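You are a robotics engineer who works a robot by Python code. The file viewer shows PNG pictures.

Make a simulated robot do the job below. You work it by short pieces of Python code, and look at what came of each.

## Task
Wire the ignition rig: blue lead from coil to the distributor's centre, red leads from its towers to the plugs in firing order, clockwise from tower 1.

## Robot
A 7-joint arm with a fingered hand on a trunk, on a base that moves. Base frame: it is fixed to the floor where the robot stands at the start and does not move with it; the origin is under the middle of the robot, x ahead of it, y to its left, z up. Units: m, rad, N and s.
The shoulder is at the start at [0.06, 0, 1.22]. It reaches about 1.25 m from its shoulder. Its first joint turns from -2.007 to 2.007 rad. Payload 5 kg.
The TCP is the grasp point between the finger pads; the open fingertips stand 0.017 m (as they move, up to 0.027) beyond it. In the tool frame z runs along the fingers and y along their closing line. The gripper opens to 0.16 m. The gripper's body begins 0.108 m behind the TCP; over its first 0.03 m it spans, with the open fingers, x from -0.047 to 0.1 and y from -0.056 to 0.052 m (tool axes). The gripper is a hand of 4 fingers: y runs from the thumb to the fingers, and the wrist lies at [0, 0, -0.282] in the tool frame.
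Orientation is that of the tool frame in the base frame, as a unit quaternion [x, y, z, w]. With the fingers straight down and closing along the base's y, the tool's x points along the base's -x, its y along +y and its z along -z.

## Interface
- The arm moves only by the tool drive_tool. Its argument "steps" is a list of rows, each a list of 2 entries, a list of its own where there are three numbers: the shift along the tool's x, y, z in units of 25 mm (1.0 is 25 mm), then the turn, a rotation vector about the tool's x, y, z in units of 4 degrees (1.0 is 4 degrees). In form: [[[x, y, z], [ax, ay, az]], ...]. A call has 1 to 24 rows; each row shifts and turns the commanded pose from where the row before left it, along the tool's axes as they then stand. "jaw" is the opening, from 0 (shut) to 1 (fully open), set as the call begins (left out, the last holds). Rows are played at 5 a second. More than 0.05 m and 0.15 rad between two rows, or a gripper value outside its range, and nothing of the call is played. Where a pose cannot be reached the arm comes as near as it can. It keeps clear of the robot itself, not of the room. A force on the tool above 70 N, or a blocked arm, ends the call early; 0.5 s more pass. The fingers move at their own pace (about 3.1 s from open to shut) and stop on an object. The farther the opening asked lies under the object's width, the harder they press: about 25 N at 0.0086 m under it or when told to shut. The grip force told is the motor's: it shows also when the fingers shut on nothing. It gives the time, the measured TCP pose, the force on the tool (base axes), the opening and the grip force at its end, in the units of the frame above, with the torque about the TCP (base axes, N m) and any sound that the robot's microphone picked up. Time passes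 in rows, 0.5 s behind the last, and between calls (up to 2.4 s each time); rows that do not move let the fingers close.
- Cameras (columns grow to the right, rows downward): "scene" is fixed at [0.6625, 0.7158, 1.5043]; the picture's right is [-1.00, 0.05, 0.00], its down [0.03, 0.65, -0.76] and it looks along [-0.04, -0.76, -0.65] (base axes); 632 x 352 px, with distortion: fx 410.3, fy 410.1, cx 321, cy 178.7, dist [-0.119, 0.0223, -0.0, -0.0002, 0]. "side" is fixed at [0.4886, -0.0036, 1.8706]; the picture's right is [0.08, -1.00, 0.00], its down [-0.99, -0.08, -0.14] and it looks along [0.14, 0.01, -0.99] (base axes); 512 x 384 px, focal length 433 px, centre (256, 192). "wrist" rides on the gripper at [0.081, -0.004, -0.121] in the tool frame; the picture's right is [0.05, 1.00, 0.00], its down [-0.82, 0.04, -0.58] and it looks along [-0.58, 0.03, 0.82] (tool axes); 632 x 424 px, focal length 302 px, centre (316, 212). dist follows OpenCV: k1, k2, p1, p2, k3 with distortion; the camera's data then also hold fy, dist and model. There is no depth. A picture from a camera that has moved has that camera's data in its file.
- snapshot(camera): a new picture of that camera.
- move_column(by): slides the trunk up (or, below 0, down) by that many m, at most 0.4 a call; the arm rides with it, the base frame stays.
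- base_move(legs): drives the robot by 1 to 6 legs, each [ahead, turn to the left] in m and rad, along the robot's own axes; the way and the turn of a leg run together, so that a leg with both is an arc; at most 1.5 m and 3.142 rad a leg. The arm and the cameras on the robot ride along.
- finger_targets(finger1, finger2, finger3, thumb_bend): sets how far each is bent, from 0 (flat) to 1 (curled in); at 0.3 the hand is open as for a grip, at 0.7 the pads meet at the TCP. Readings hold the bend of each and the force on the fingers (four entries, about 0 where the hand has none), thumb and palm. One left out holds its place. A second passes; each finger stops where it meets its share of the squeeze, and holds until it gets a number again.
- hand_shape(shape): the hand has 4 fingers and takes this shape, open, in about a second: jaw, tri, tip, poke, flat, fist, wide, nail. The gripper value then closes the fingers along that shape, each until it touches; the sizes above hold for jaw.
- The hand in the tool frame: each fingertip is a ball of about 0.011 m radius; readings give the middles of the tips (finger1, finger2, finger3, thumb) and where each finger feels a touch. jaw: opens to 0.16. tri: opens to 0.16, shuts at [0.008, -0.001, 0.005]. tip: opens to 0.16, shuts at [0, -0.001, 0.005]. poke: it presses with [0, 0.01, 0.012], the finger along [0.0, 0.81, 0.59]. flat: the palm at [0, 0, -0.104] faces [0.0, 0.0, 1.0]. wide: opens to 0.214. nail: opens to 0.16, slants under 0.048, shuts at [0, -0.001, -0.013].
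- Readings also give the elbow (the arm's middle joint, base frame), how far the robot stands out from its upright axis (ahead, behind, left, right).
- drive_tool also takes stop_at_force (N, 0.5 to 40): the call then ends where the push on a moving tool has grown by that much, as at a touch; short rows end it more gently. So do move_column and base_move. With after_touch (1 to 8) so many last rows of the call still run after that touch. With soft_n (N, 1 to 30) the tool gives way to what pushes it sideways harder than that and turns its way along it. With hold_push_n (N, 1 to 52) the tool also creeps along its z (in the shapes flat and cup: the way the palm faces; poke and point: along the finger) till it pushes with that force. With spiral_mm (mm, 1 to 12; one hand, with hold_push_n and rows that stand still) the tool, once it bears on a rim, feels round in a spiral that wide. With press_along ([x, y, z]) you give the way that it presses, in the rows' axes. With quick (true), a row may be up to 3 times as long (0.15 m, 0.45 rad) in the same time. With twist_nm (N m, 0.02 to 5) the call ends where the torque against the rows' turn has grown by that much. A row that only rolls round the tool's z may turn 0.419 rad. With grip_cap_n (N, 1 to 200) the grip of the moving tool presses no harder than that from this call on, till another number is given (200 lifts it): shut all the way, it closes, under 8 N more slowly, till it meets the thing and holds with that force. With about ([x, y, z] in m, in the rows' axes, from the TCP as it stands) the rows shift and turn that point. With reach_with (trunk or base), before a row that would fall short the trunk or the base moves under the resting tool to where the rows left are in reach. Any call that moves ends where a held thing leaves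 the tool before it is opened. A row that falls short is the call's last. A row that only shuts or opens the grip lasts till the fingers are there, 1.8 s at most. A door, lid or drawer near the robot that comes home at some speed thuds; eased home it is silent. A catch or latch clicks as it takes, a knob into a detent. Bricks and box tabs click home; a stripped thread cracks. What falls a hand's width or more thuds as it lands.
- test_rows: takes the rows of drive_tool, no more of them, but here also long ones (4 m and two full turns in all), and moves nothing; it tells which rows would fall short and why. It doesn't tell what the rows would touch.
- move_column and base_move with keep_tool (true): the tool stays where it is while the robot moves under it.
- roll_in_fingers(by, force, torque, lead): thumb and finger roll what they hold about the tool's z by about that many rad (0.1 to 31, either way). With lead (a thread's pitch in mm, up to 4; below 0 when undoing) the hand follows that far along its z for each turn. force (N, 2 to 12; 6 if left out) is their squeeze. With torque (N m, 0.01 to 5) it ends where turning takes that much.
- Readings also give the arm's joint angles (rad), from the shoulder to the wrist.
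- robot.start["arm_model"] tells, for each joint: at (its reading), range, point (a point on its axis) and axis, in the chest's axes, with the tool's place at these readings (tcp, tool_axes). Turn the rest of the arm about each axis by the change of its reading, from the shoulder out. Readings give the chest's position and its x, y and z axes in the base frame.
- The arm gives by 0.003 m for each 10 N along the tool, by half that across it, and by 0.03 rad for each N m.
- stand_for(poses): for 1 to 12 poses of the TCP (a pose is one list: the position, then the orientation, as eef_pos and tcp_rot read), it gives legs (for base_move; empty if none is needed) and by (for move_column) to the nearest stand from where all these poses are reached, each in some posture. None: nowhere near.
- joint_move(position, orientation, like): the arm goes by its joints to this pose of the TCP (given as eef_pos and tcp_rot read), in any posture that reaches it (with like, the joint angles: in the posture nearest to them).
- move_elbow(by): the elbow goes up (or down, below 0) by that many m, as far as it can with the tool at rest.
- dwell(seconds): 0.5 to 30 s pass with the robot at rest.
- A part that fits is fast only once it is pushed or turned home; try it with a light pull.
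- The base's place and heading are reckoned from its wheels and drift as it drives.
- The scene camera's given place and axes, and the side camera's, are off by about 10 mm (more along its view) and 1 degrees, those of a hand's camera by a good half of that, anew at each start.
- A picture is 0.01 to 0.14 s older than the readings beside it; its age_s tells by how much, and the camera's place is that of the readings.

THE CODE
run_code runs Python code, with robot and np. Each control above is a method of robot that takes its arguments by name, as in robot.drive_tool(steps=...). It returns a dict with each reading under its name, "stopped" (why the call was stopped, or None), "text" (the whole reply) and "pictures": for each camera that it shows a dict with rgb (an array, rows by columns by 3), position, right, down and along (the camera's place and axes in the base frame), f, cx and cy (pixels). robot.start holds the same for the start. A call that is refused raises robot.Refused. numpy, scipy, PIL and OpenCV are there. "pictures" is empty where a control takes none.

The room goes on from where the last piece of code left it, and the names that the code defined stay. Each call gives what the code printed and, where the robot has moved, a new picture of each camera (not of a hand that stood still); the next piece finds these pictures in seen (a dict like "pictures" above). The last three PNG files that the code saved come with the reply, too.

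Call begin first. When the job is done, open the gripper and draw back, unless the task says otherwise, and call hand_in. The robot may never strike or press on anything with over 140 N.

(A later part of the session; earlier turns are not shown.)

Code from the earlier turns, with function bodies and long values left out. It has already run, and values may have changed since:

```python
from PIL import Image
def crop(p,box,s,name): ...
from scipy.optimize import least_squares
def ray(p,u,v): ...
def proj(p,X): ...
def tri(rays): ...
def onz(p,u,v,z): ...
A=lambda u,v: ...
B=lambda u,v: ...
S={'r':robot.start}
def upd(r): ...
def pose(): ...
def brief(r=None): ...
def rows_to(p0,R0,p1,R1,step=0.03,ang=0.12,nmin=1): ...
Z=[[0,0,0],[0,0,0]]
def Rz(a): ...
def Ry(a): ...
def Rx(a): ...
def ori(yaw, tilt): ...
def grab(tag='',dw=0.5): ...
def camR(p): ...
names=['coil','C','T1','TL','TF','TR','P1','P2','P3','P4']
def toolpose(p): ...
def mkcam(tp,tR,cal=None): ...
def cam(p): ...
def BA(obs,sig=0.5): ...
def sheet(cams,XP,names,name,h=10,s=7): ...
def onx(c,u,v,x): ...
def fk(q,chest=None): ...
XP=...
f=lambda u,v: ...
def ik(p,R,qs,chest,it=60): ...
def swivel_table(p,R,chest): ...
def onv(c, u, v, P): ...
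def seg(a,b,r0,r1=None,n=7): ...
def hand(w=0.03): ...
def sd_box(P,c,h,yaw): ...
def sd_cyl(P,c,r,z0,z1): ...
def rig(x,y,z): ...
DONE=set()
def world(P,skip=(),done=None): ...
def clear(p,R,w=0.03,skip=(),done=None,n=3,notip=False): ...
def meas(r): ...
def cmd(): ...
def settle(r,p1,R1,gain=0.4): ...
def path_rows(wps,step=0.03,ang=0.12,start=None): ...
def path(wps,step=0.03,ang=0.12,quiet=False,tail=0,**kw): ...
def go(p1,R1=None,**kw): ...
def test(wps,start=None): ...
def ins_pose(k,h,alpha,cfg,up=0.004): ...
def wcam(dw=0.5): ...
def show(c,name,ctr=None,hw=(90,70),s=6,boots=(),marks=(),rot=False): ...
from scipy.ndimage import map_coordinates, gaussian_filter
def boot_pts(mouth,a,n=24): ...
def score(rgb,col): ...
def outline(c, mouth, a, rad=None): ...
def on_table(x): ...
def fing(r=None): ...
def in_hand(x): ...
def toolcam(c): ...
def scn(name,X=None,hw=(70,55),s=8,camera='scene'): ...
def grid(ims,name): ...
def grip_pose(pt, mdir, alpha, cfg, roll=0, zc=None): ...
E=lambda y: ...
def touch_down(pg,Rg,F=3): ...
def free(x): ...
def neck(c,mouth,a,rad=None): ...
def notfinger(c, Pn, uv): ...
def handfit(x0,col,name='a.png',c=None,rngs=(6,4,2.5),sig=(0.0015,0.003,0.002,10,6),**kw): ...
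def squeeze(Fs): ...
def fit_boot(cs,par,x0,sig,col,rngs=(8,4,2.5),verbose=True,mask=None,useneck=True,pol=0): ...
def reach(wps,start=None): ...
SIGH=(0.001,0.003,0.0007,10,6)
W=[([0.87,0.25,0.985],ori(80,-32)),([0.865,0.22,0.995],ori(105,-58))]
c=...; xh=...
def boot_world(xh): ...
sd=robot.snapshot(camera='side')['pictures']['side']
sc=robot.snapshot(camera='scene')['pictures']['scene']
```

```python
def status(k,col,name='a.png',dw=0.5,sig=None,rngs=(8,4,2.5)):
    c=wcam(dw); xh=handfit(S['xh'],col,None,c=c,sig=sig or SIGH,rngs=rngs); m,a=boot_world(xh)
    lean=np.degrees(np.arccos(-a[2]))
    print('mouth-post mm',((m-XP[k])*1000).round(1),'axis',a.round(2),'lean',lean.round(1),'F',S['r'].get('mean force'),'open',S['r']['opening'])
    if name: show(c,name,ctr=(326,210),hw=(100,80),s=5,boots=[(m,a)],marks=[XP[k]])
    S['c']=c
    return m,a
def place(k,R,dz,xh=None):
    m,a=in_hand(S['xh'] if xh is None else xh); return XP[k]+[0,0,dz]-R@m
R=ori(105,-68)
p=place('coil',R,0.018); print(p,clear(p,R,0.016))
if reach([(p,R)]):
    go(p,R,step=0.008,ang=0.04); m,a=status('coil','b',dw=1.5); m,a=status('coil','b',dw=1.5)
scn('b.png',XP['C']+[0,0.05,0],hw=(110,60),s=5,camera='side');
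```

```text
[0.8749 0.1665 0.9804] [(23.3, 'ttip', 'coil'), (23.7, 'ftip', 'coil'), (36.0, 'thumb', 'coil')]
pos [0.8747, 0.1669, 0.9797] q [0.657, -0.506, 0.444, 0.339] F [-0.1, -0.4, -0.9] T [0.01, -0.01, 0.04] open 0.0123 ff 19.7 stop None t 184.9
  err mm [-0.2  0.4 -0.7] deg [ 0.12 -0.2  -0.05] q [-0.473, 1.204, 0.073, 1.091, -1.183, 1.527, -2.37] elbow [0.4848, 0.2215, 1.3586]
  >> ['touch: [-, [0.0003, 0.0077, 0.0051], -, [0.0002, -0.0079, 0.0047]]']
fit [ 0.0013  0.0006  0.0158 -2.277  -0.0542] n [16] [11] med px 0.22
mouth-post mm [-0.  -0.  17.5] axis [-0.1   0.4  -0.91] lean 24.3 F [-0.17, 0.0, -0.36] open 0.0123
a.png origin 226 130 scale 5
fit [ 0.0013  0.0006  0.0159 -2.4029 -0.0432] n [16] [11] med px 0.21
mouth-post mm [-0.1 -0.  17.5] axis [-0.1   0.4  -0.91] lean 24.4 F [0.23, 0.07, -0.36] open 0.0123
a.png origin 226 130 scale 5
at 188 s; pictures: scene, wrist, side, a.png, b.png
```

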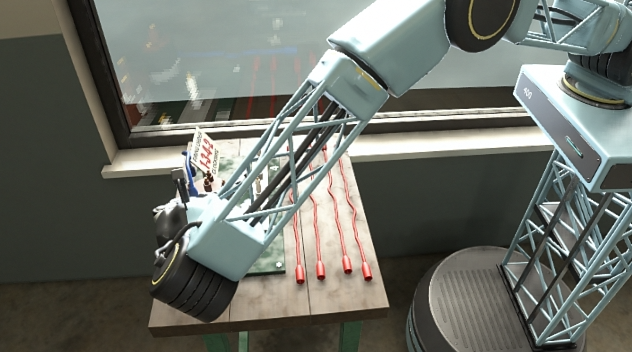

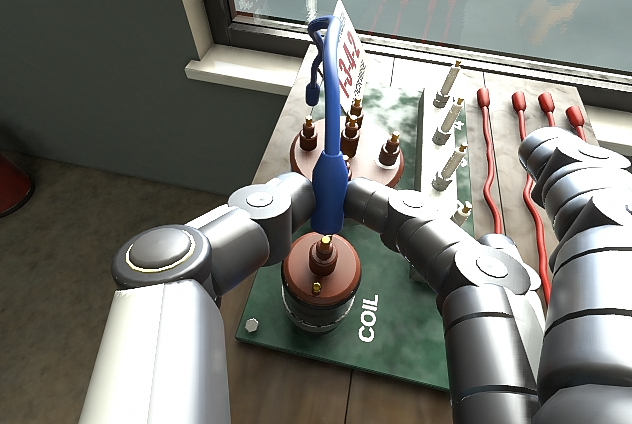

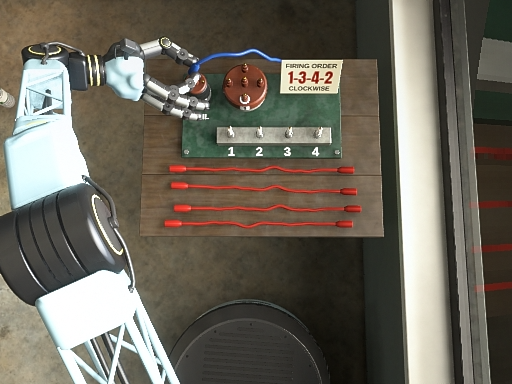

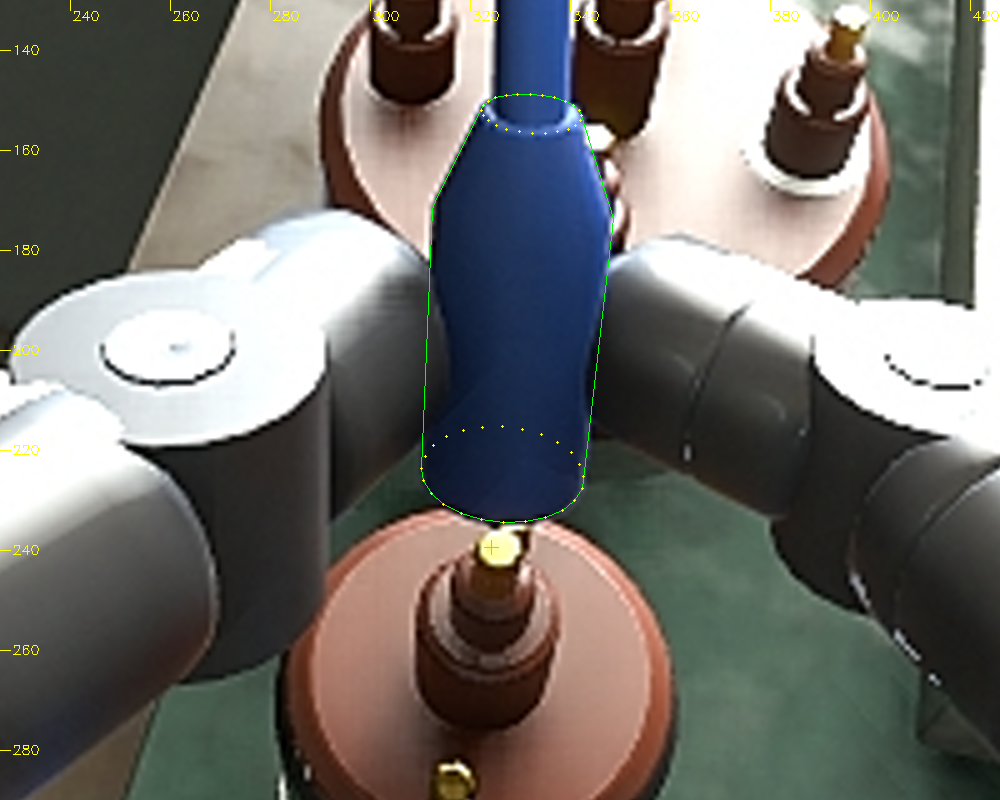

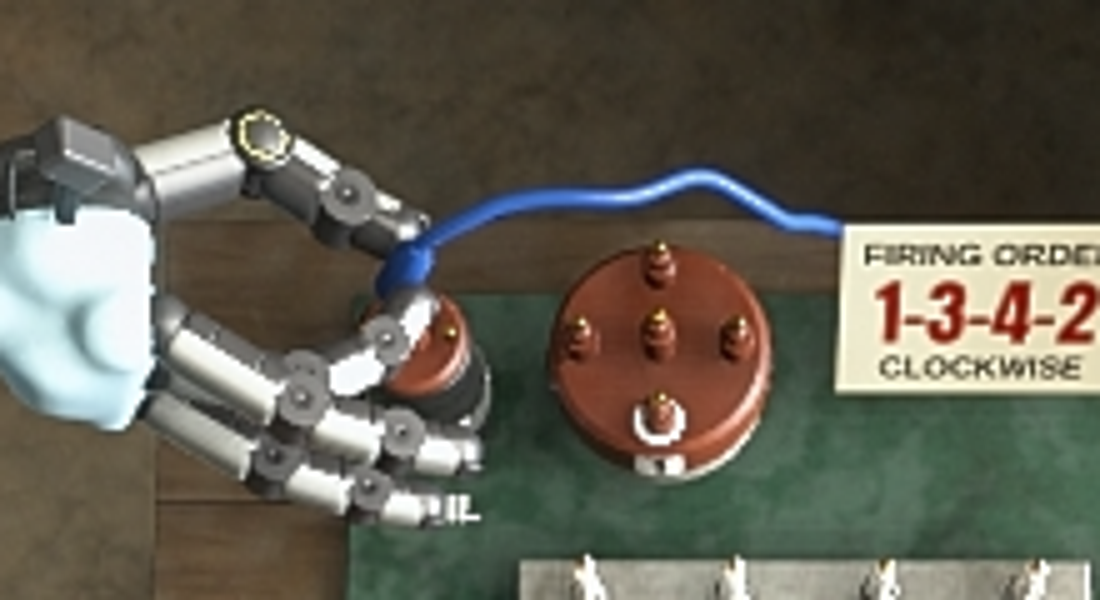

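```python
def hand(w=0.03,curl=False):
    d=(w-0.018)/2; H={}
    f=[(0,w/2+.0105,.006),(0,.038+d*.95,-.011),(0,.055+d*.55,-.048),(0,.035,-.10)]
    t=[(0,-w/2-.0125,.004),(0,-.034-d*.95,-.015),(0,-.057-d*.55,-.048),(0,-.035,-.105)]
    H['ftip']=np.r_[seg(f[0],f[1],.0105,.011),[(x,w/2+.012,.017,.002) for x in(-.005,.005)]]
    H['ttip']=np.r_[seg(t[0],t[1],.0125,.013),[(x,-w/2-.014,.0173,.002) for x in(-.006,.006)]]
    H['finger']=np.r_[seg(f[1],f[2],.011,.013),seg(f[2],f[3],.013)]
    H['thumb']=np.r_[seg(t[1],t[2],.013,.017),seg(t[2],t[3],.017)]
    for k,x in(('f1',.03),('f3',-.03)):
        H[k]=np.r_[seg((x,.035,-.10),(x,.125,-.015),.012,.0115,14),seg((x,.035,-.10),(x,.073,-.056),.013),seg((x,.073,-.056),(x,.094,.005),.012,.0115),seg((x,.094,.005),(x,.125,-.015),.0115)]
    H['palm']=np.array([(x,y,z,.012) for x in(-.038,-.019,0,.019,.038) for y in(-.044,-.022,0,.02,.04) for z in(-.116,-.135,-.155)])
    H['cam']=np.array([(x,y,z,.012) for x in(.06,.088) for y in(-.008,.002) for z in(-.12,-.14)])
    H['wrist']=np.r_[seg((0,0,-.17),(0,0,-.22),.04),[(0,0,-.282,.075)]]
    return H
R=ori(105,-82)
p=place('coil',R,0.007)+R[:,1]*0.0006; print(p,clear(p,R,0.016),clear(place('coil',R,-0.02),R,0.016,skip=['coil']))
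if reach([(p,R)]):
    go(p,R,step=0.004,ang=0.04); m,a=status('coil','b',dw=1.0); m,a=status('coil','b',dw=1.5)
```

```text
[0.8733 0.1705 0.9693] [(13.7, 'ttip', 'coil'), (14.6, 'ftip', 'coil'), (26.3, 'thumb', 'coil')] [(7.2, 'ttip', 'coilb'), (8.9, 'ftip', 'coilb'), (10.9, 'thumb', 'coilb')]
pos [0.8734, 0.1696, 0.9698] q [0.597, -0.461, 0.52, 0.4] F [-0.7, -0.5, -0.3] T [0.06, 0.02, 0.01] open 0.0123 ff 19.7 stop None t 189.8
  err mm [ 0.1 -0.9  0.5] deg [-0.   -0.11 -0.26] q [-0.548, 1.339, -0.028, 0.984, -1.255, 1.66, -2.358] elbow [0.4863, 0.2565, 1.2917]
  >> ['touch: [-, [-0.0006, 0.0085, 0.0056], -, [0.0, -0.0078, 0.0043]]']
fit [ 0.001   0.0006  0.0158 -2.7738 -0.0985] n [16] [11] med px 0.26
mouth-post mm [-0.6 -0.1  7.3] axis [-0.05  0.18 -0.98] lean 10.8 F [0.06, 0.09, -0.44] open 0.0123
a.png origin 226 130 scale 5
fit [ 0.0009  0.0006  0.0158 -2.6232  0.0875] n [16] [11] med px 0.26
mouth-post mm [-0.6 -0.1  7.4] axis [-0.05  0.18 -0.98] lean 10.6 F [0.07, -0.11, -0.32] open 0.0123
a.png origin 226 130 scale 5
at 192 s; pictures: scene, wrist, side, a.png
```

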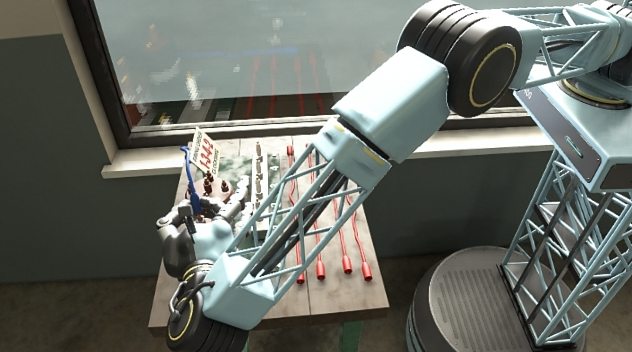

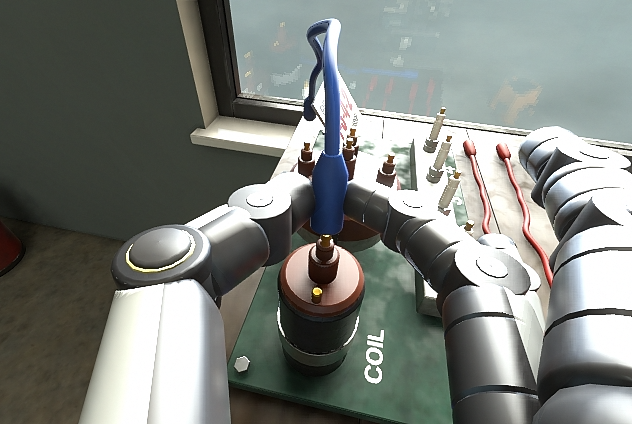

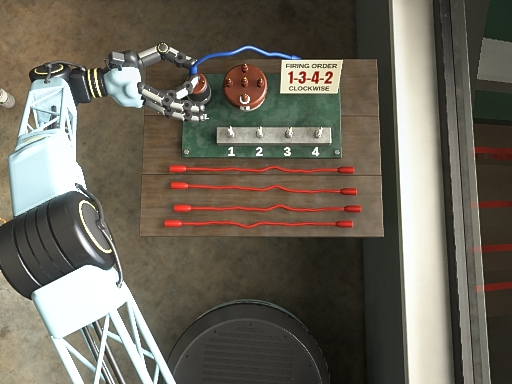

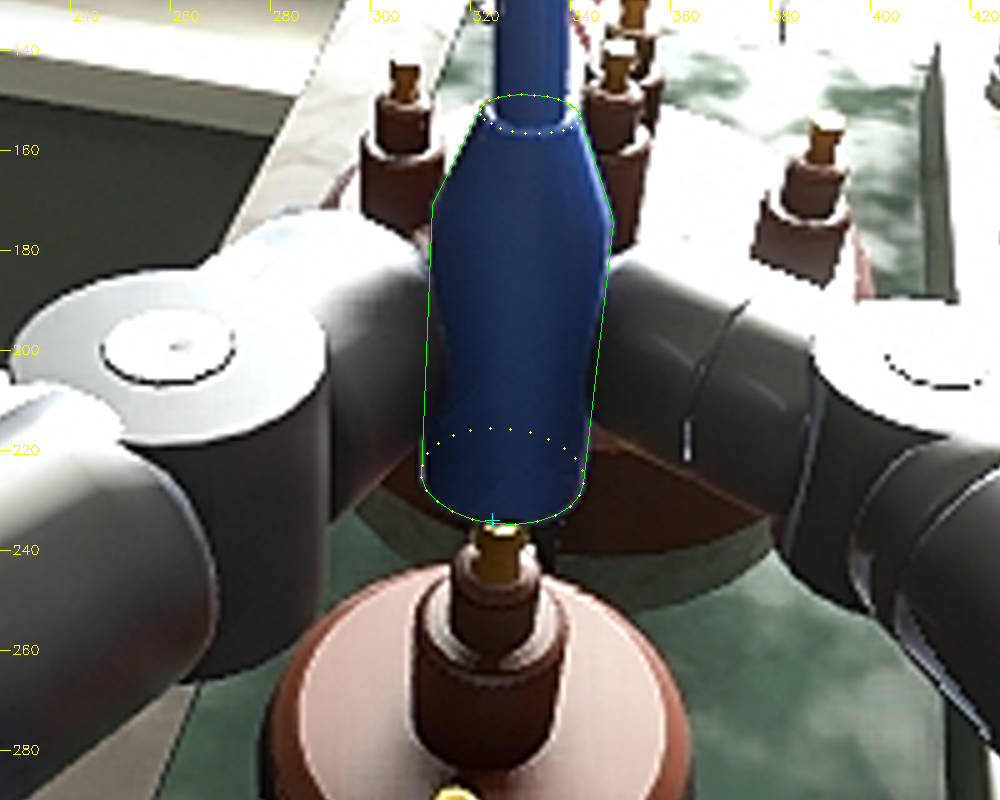

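```python
R=ori(105,-89)
off=R[:,1]*0.0006
p=place('coil',R,0.003)+off
if reach([(p,R),(p-[0,0,0.03],R)]):
    go(p,R,step=0.004,ang=0.04,quiet=True); m,a=status('coil','b',None)
    for dz in (-0.003,-0.007,-0.010):
        r=go(place('coil',R,dz)+off,R,step=0.001,stop_at_force=5,tail=2,quiet=True); print(dz,r['eef_pos'],r['contact_force'],r.get('mean force'),r['stopped'])
        if r['stopped']: break
    m,a=status('coil','b'); fing()
```

```text
>> ['touch: [-, [0.0004, 0.0074, 0.0057], -, [-0.0001, -0.0076, 0.0037]]']
fit [ 0.0008  0.0005  0.0158 -3.3428  0.1634] n [16] [11] med px 0.26
mouth-post mm [-0.2 -0.1  2.9] axis [-0.02  0.07 -1.  ] lean 4.3 F [-0.39, 0.08, 0.0] open 0.0123
  >> ['touch: [-, [0.0, 0.0083, 0.005], -, [-0.0005, -0.0074, 0.0041]]']
-0.003 [0.8722, 0.1709, 0.9595] [0.1, 0.2, 0.2] [0.22, -0.21, -0.49] None
  >> ['touch: [-, [0.0002, 0.0076, 0.005], -, [-0.0003, -0.008, 0.0031]]']
-0.007 [0.8718, 0.1706, 0.9535] [0.1, -0.7, 1.3] [-0.52, -0.53, 0.95] None
  >> ['touch: [-, [0.0004, 0.0077, 0.0054], -, [0.0, -0.0083, 0.0042]]']
-0.01 [0.873, 0.1717, 0.9518] [-0.8, -1.2, 4.3] [-1.49, -1.64, 3.44] None
fit [ 0.0012  0.0007  0.0157 -1.314   1.2186] n [16] [10] med px 0.22
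mouth-post mm [ -0.8  -1.2 -10. ] axis [-0.03  0.03 -1.  ] lean 2.6 F [-1.29, -1.27, 3.51] open 0.0123
a.png origin 226 130 scale 5
  tips [-0.0005, 0.0146, 0.0062] [0.0003, -0.0176, 0.0046] ff [0.1, 19.3, 0.0, 0.1, 17.6, 0.0] touch [None, [0.0005, 0.0084, 0.0048], None, [0.0, -0.0077, 0.0049]] mF [-1.29, -1.27, 3.51] open 0.0123 grip 19.6
at 200 s; pictures: scene, wrist, side, a.png
```

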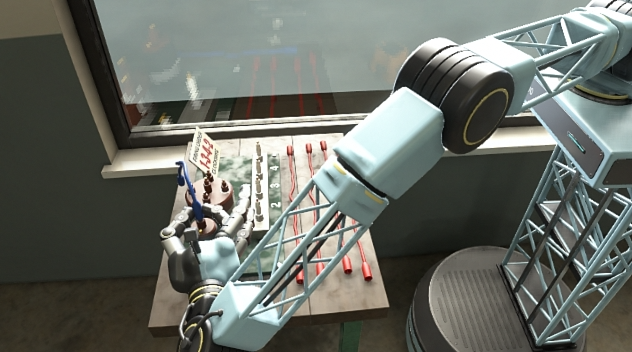

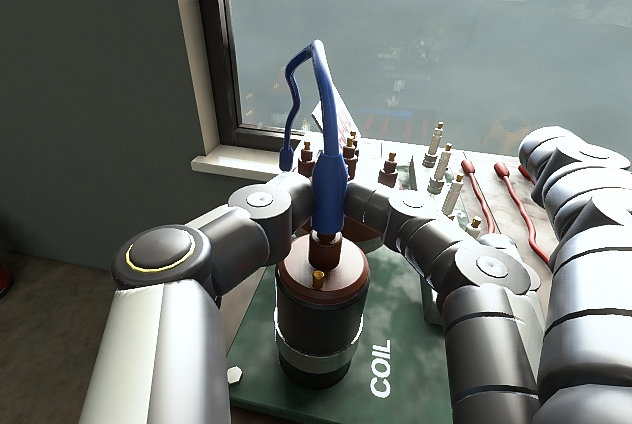

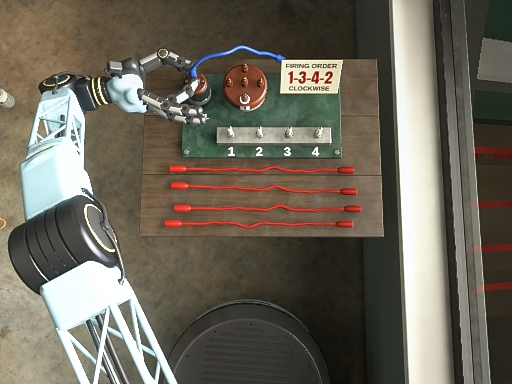

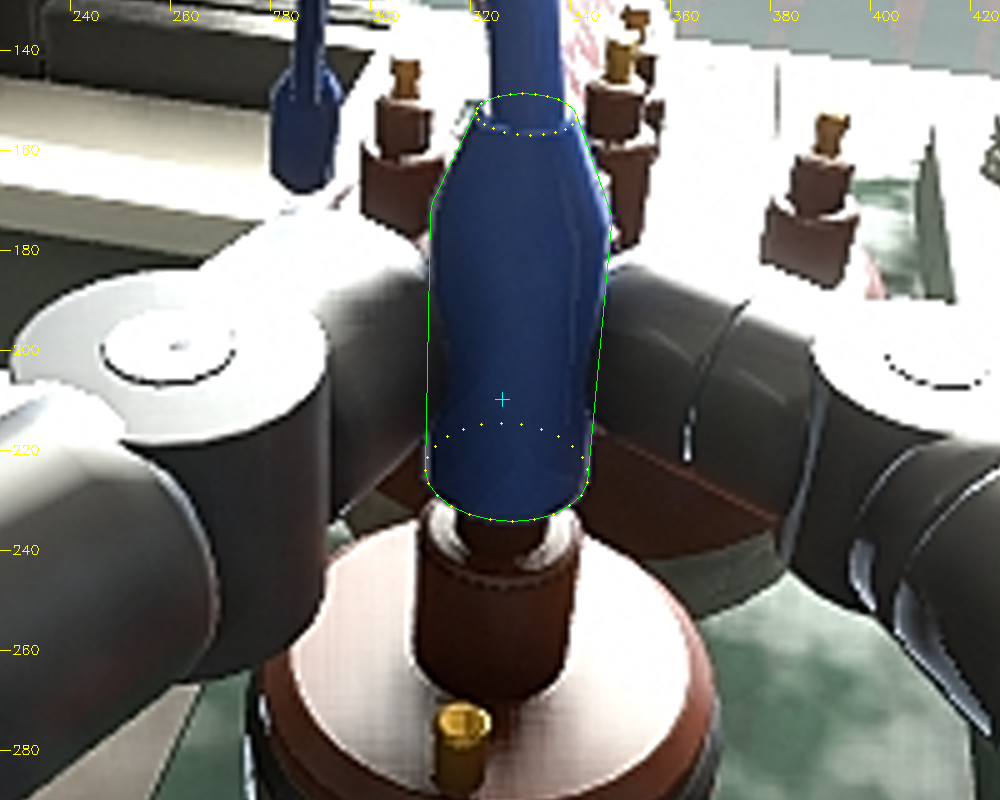

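```python
def path(wps,step=0.03,ang=0.12,quiet=False,tail=0,**kw):
    rows,p1,R1=path_rows(wps,step,ang); rows+=[Z]*tail
    known=('clock','eef_pos','tcp_rot','contact_force','ft_torque','opening','finger','shape','bend','joint','elbow','trunk','robot x','stands','chest','mean force','touch')
    for i in range(0,len(rows),24):
        r=upd(robot.drive_tool(steps=rows[i:i+24],**kw))
        ex=[l for l in r['text'].split('\n') if not l.startswith(known)]
        if ex: print('  >>',ex)
        if r['stopped']: break
    e,er=settle(r,p1,R1)
    if not quiet:
        brief(r); print('  err mm',(e*1000).round(1),'deg',np.degrees(er).round(2),'q',r['joint angles'],'elbow',r['elbow'])
    return r
def press(k,n,dz=0.002,Fmax=12,comply=0.0004):
    for i in range(n):
        p,R=cmd(); F=np.array(S['r'].get('mean force') or S['r']['contact_force'])
        if F[2]>Fmax: print('force limit'); break
        d=np.clip(F[:2]*comply,-0.001,0.001)*(np.abs(F[:2])>0.5)
        p1=p+[d[0],d[1],-dz]
        r=go(p1,R,step=0.001,tail=3,quiet=True)
        if not r['stopped']: S['cmd']=(p1,R)
        print('depth',round(float((boot_world(S['xh'])[0]-XP[k])[2]*1000),1),'z',r['eef_pos'][2],'F',r.get('mean force'),'open',r['opening'],r['stopped'])
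        if r['stopped']: break
press('coil',6)
m,a=status('coil','b'); fing()
```

```text
depth -12.0 z 0.9518 F [-1.19, -1.42, 4.58] open 0.0123 None
depth -14.0 z 0.9493 F [-1.19, -1.04, 7.53] open 0.0123 None
depth -16.0 z 0.9488 F [0.64, 0.8, 9.53] open 0.0123 None
depth -18.0 z 0.9476 F [-0.39, -0.1, 9.95] open 0.0123 None
  >> ['heard: snap']
depth -20.0 z 0.9448 F [-0.3, 0.92, 11.58] open 0.0123 None
depth -22.0 z 0.944 F [-0.64, 1.09, 14.35] open 0.0123 None
fit [ 0.0023  0.0006  0.0156 -1.1423  0.1507] n [16] [11] med px 0.22
mouth-post mm [ -1.4  -3.  -21.8] axis [-0.01  0.04 -1.  ] lean 2.1 F [-0.08, 1.49, 14.37] open 0.0123
a.png origin 226 130 scale 5
  tips [-0.0005, 0.0146, 0.0062] [0.0003, -0.0176, 0.0046] ff [0.0, 19.1, 0.1, 0.0, 19.1, 0.1] touch [None, [-0.0007, 0.0085, 0.0053], None, [-0.0006, -0.0076, 0.0035]] mF [-0.08, 1.49, 14.37] open 0.0123 grip 19.9
at 210 s; pictures: scene, wrist, side, a.png
```

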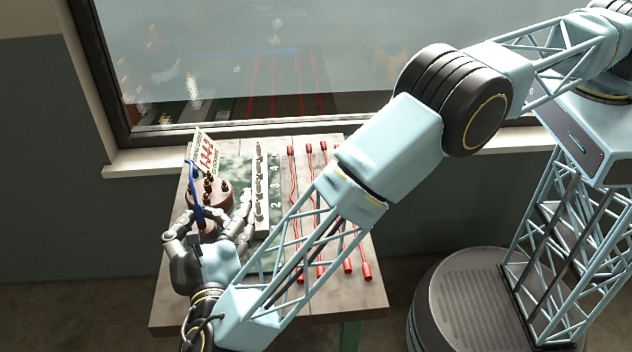

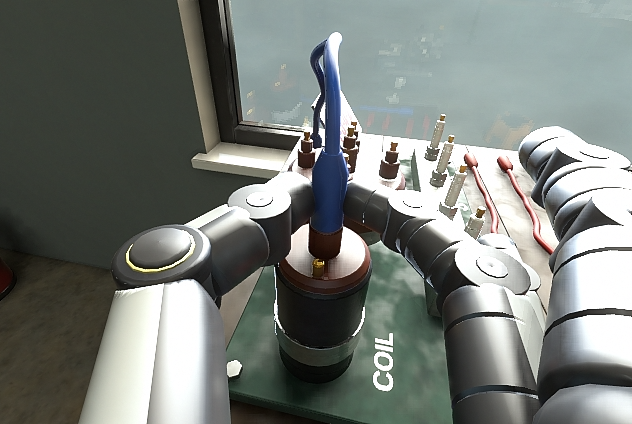

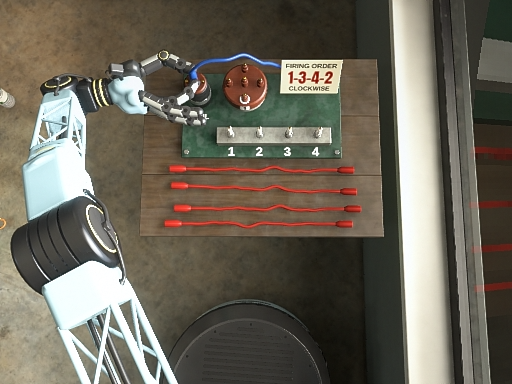

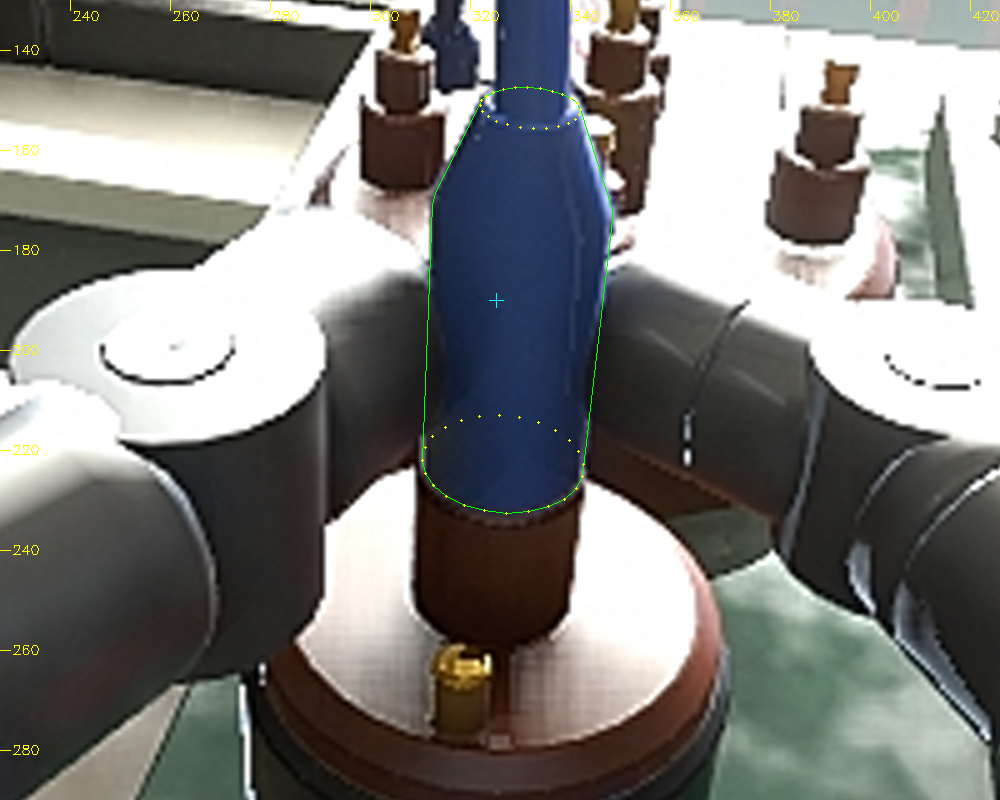

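```python
def pulltest(Fp=3.0,n=8):
    for i in range(n):
        p,R=cmd(); F=S['r'].get('mean force')[2]
        if F<-Fp: break
        dz=float(np.clip((F+Fp+0.5)*0.00033,0.0005,0.003)); p1=p+[0,0,dz]
        r=go(p1,R,step=0.0015,tail=3,quiet=True); S['cmd']=(p1,R)
        print('  up',round(dz*1000,1),'z',r['eef_pos'][2],'F',r.get('mean force'))
pulltest()
m,a=status('coil','b')
p,R=cmd(); r=go(p-[0,0,0.001],R,tail=2,quiet=True); print(r['mean force'])
```

```text
up 3.0 z 0.9445 F [-0.69, 1.0, 8.54]
  up 3.0 z 0.945 F [-0.81, 0.82, 2.4]
  up 1.9 z 0.9455 F [-0.52, 1.86, -2.34]
  up 0.5 z 0.9455 F [-0.25, 1.74, -3.36]
fit [ 0.0017  0.0006  0.0167 -0.2558 -0.0936] n [16] [11] med px 0.21
mouth-post mm [ -1.3  -2.6 -14.4] axis [-0.    0.02 -1.  ] lean 1.3 F [-0.29, 2.16, -3.6] open 0.0119
a.png origin 226 130 scale 5
[-0.64, 1.82, -2.93]
at 216 s; pictures: scene, wrist, side, a.png
```

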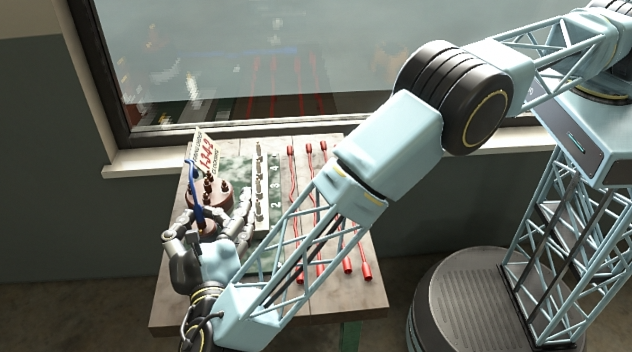

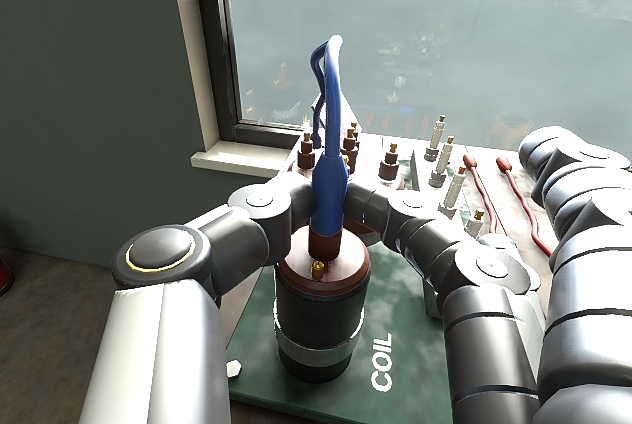

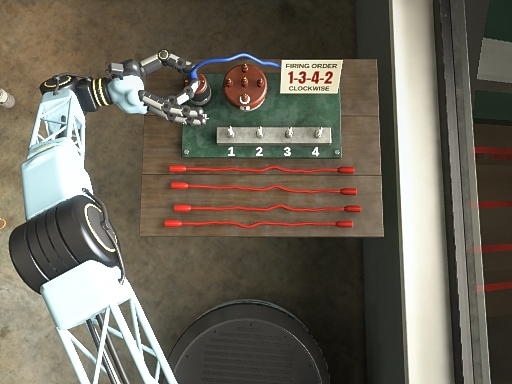

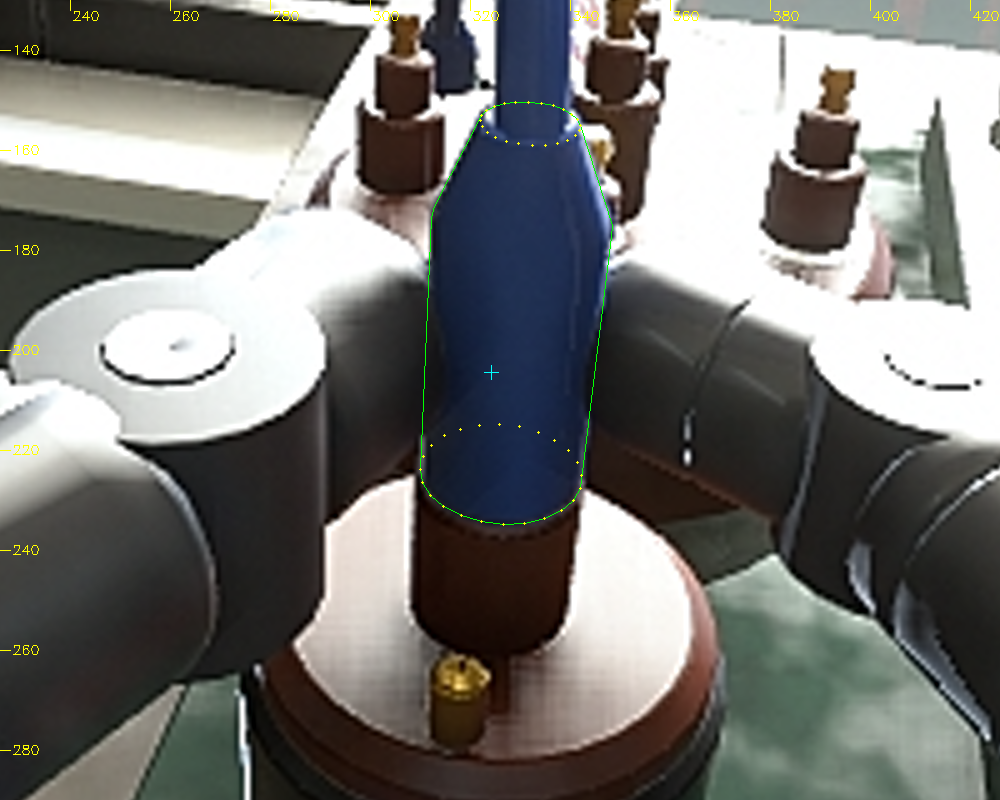

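```python
p,R=cmd(); go(p-[0,0,0.001],R,tail=1,quiet=True)
r=upd(robot.drive_tool(steps=[Z]*6,jaw=0.034/0.16,grip_cap_n=200)); fing(); 
S['cmd']=meas(r); p,R=cmd()
DONE.add('coil')
go(p-R[:,2]*0.05+[0,0,0.01],R,step=0.01,quiet=True)
c1=wcam()
W=[([0.80,0.27,1.03],ori(120,-50)),([0.74,0.22,1.06],ori(135,-45))]
if reach(W): path(W,jaw=0.06/0.16)
c2=wcam()
Image.fromarray(c1['rgb']).resize((1264,848),Image.BICUBIC).save('a.png')
Image.fromarray(c2['rgb']).resize((1264,848),Image.BICUBIC).save('c.png')
scn('b.png',XP['C']+[0,0.03,0],hw=(110,60),s=5,camera='side');
```

```text
tips [-0.0001, 0.0279, 0.0061] [0.0004, -0.0306, 0.0046] ff [0.0, 0.1, 0.1, 0.0, 0.1, 0.1] touch None mF [0.0, 0.63, 0.0] open 0.0359 grip 0.0
pos [0.7432, 0.22, 1.0593] q [0.853, -0.354, 0.355, 0.147] F [0.2, -0.4, -0.2] T [0.01, 0.03, 0.02] open 0.0598 ff 0.0 stop None t 224.9
  err mm [ 3.2  0.  -0.7] deg [-0.1  -0.15 -0.06] q [-0.387, 0.656, 0.264, 1.841, -1.262, 0.997, -2.412] elbow [0.3683, 0.137, 1.5915]
at 225 s; pictures: scene, wrist, side, a.png, c.png, b.png
```

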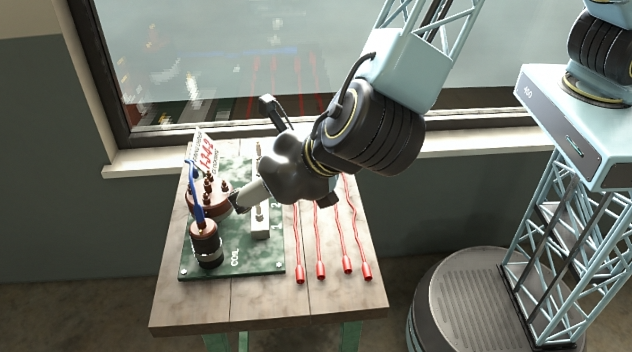

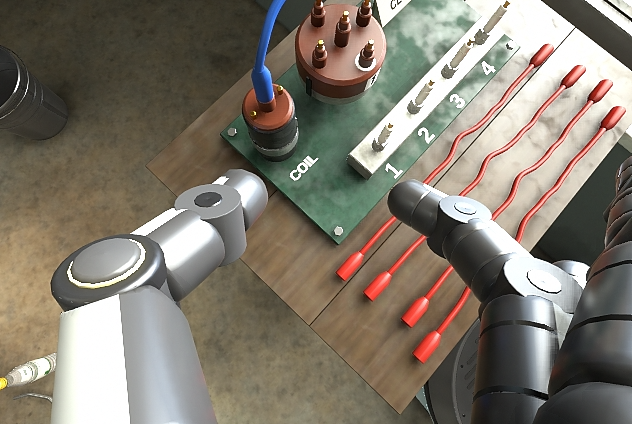

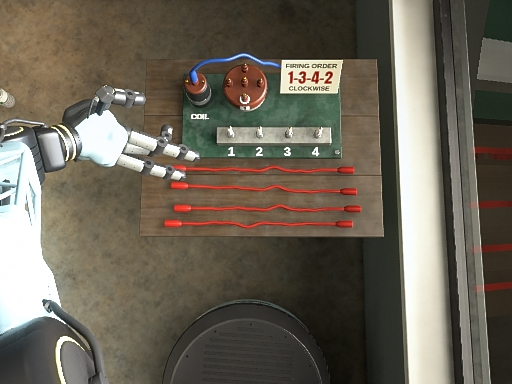

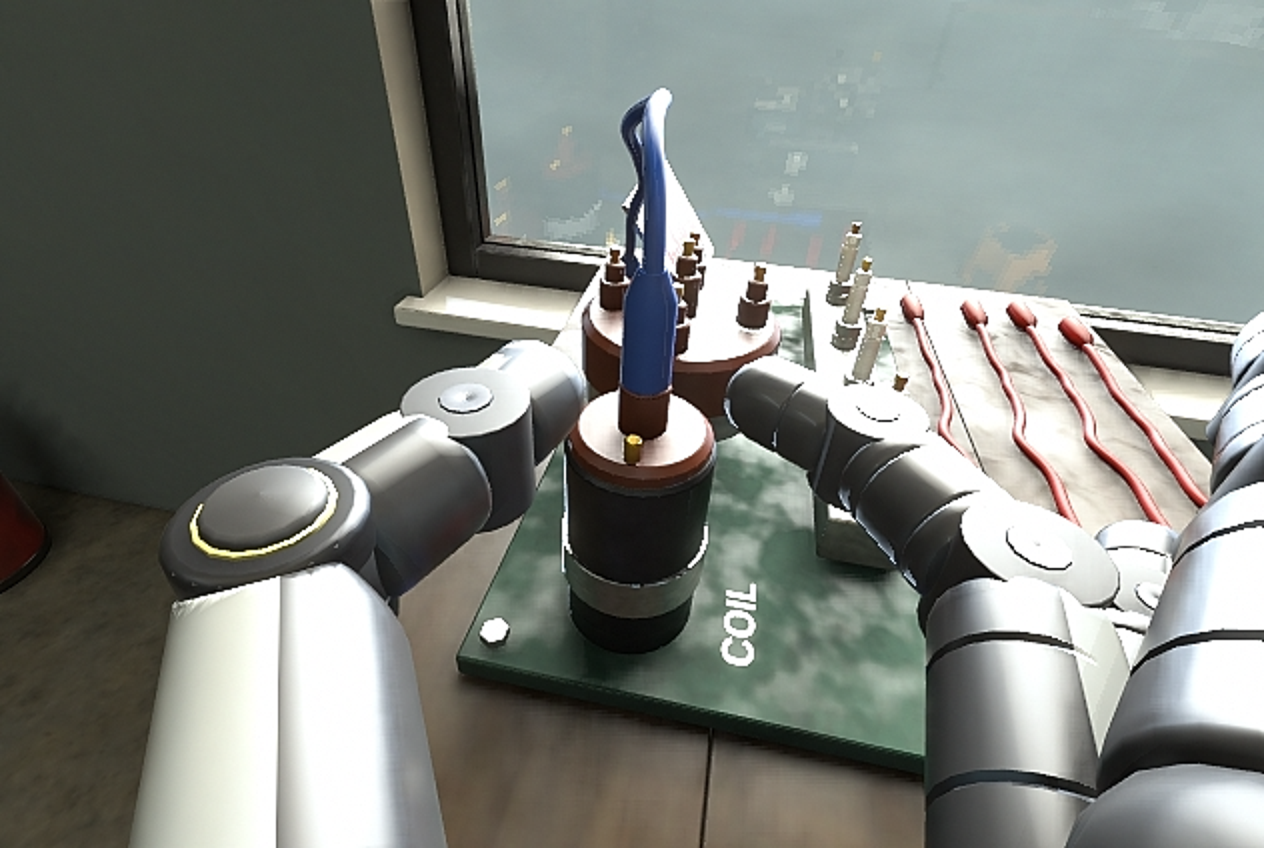

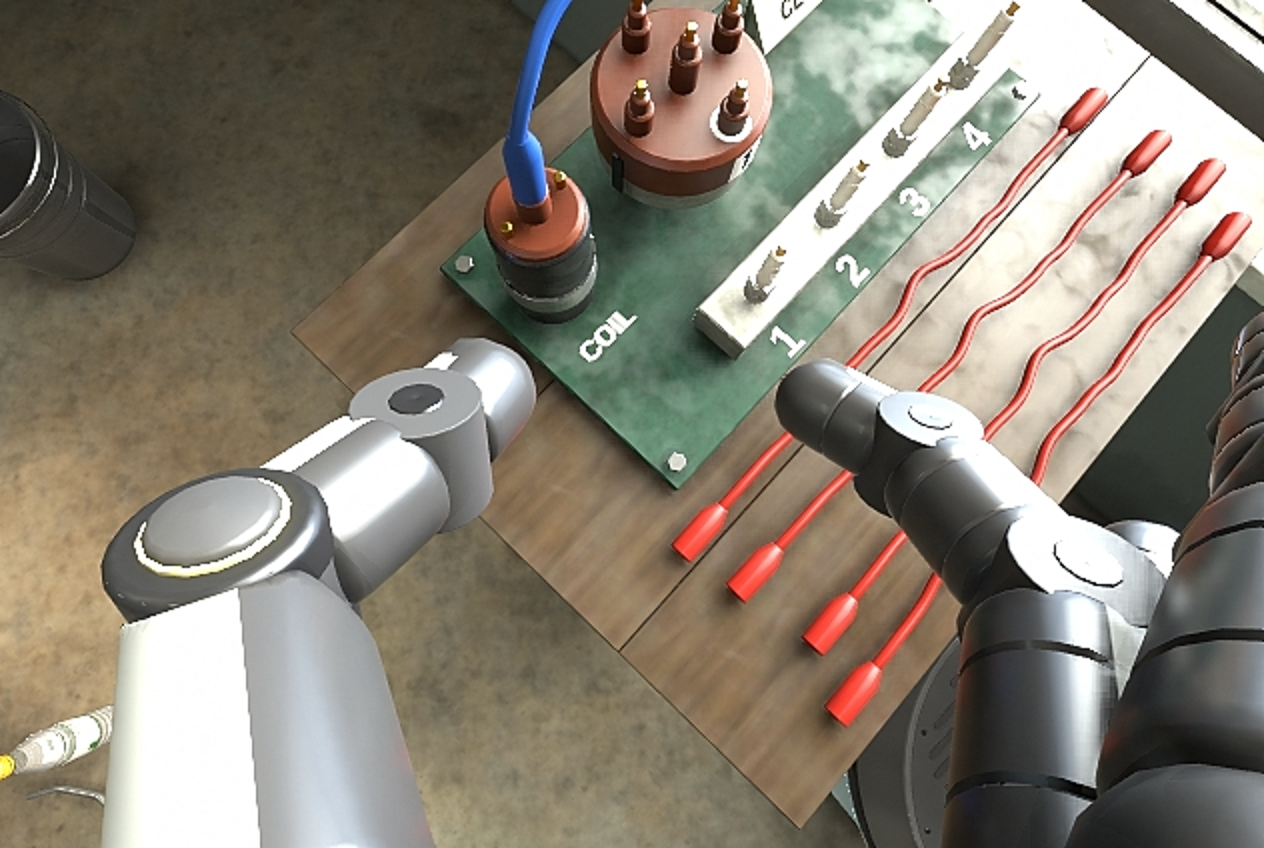

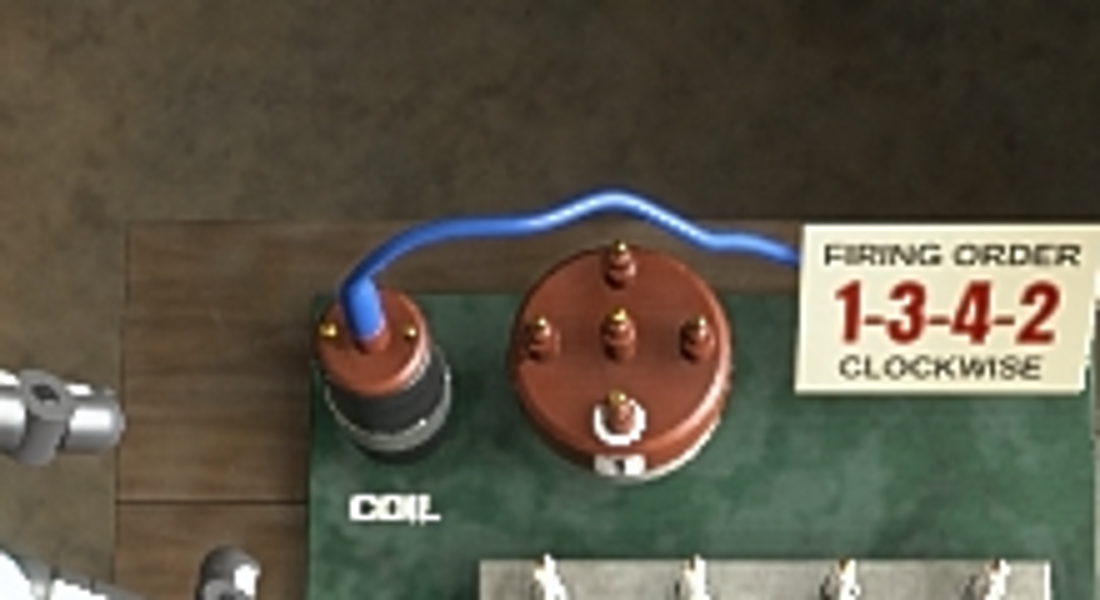

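```python
W=[([0.64,0.15,1.14],ori(90,-25)),([0.62,0.08,1.14],ori(20,0))]
if reach(W): path(W)
r=upd(robot.base_move(legs=[[0.12,0.0]])); print(r['text'])
upd(robot.dwell(seconds=1)); S['cmd']=meas(S['r'])
go([0.76,0.03,1.12],ori(0,10),jaw=0.12/0.16); d1=wcam()
go([0.86,0.0,1.12],ori(-45,0)); d2=wcam()
for c,n in((d1,'a.png'),(d2,'b.png')): show(c,n,ctr=(316,160),hw=(230,160),s=3,marks=[XP[k] for k in names+['boltNL','boltNR','sUL','sUR','sLL','sLR']])
```

```text
pos [0.6186, 0.0797, 1.1397] q [-0.175, 0.985, -0.001, 0.001] F [0.3, -0.6, 0.9] T [0.01, 0.0, -0.03] open 0.0598 ff 0.1 stop None t 230.3
  err mm [-1.4 -0.3 -0.3] deg [-0.09 -0.13  0.15] q [0.038, 0.295, 0.209, 1.984, -0.08, 0.866, -1.709] elbow [0.2475, 0.004, 1.6854]
clock: 231.9
eef_pos: [0.7389, 0.0779, 1.1402]
tcp_rot: [-0.173, 0.985, 0.0, 0.002]
contact_force: [-0.3, -0.3, -1.0]
ft_torque: [-0.02, -0.03, 0.02]
opening: 0.0598
finger_force: 0.0
shape: tip
bend: [0.02, 0.55, 0.02, 0.55]
finger forces: [0.0, 0.0, 0.1, 0.1, 0.0, 0.0]
fingertips: [[0.03, 0.1247, -0.0143], [-0.0008, 0.0389, 0.0067], [-0.0297, 0.1252, -0.0152], [-0.0003, -0.0423, 0.0037]]
joint angles: [0.038, 0.297, 0.209, 1.984, -0.08, 0.867, -1.707]
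elbow: [0.3662, -0.001, 1.687]
trunk travel left (down, up): [-0.576, 0.414]
robot x, y, heading: [0.1201, 0.0005, -0.003]
stands out: [0.679, 0.31, 0.35, 0.35]
chest position: [0.1189, 0.0011, 1.2197]
chest axes: [[1.0, -0.001, 0.0002], [0.001, 1.0, -0.0001], [-0.0002, 0.0001, 1.0]]
pos [0.7617, 0.0309, 1.1203] q [0.001, 0.996, 0.002, 0.088] F [0.0, -0.3, 0.6] T [-0.01, 0.01, -0.02] open 0.1109 ff 0.1 stop None t 234.2
  err mm [1.7 0.9 0.3] deg [ 0.24 -0.1  -0.09] q [0.049, 0.271, 0.12, 2.08, -0.068, 0.618, -1.454] elbow [0.3565, -0.0025, 1.6893]
pos [0.8584, -0.0002, 1.1198] q [0.381, 0.924, -0.001, 0.0] F [-0.5, 0.0, 0.7] T [0.02, -0.01, 0.04] open 0.1183 ff 0.0 stop None t 236.7
  err mm [-1.6 -0.2 -0.2] deg [-0.11  0.04  0.18] q [-0.037, 0.51, -0.045, 1.686, 0.024, 0.948, -0.806] elbow [0.4592, 0.0094, 1.6325]
a.png origin 86 0 scale 3
b.png origin 86 0 scale 3
at 237 s; pictures: scene, wrist, side, a.png, b.png
```

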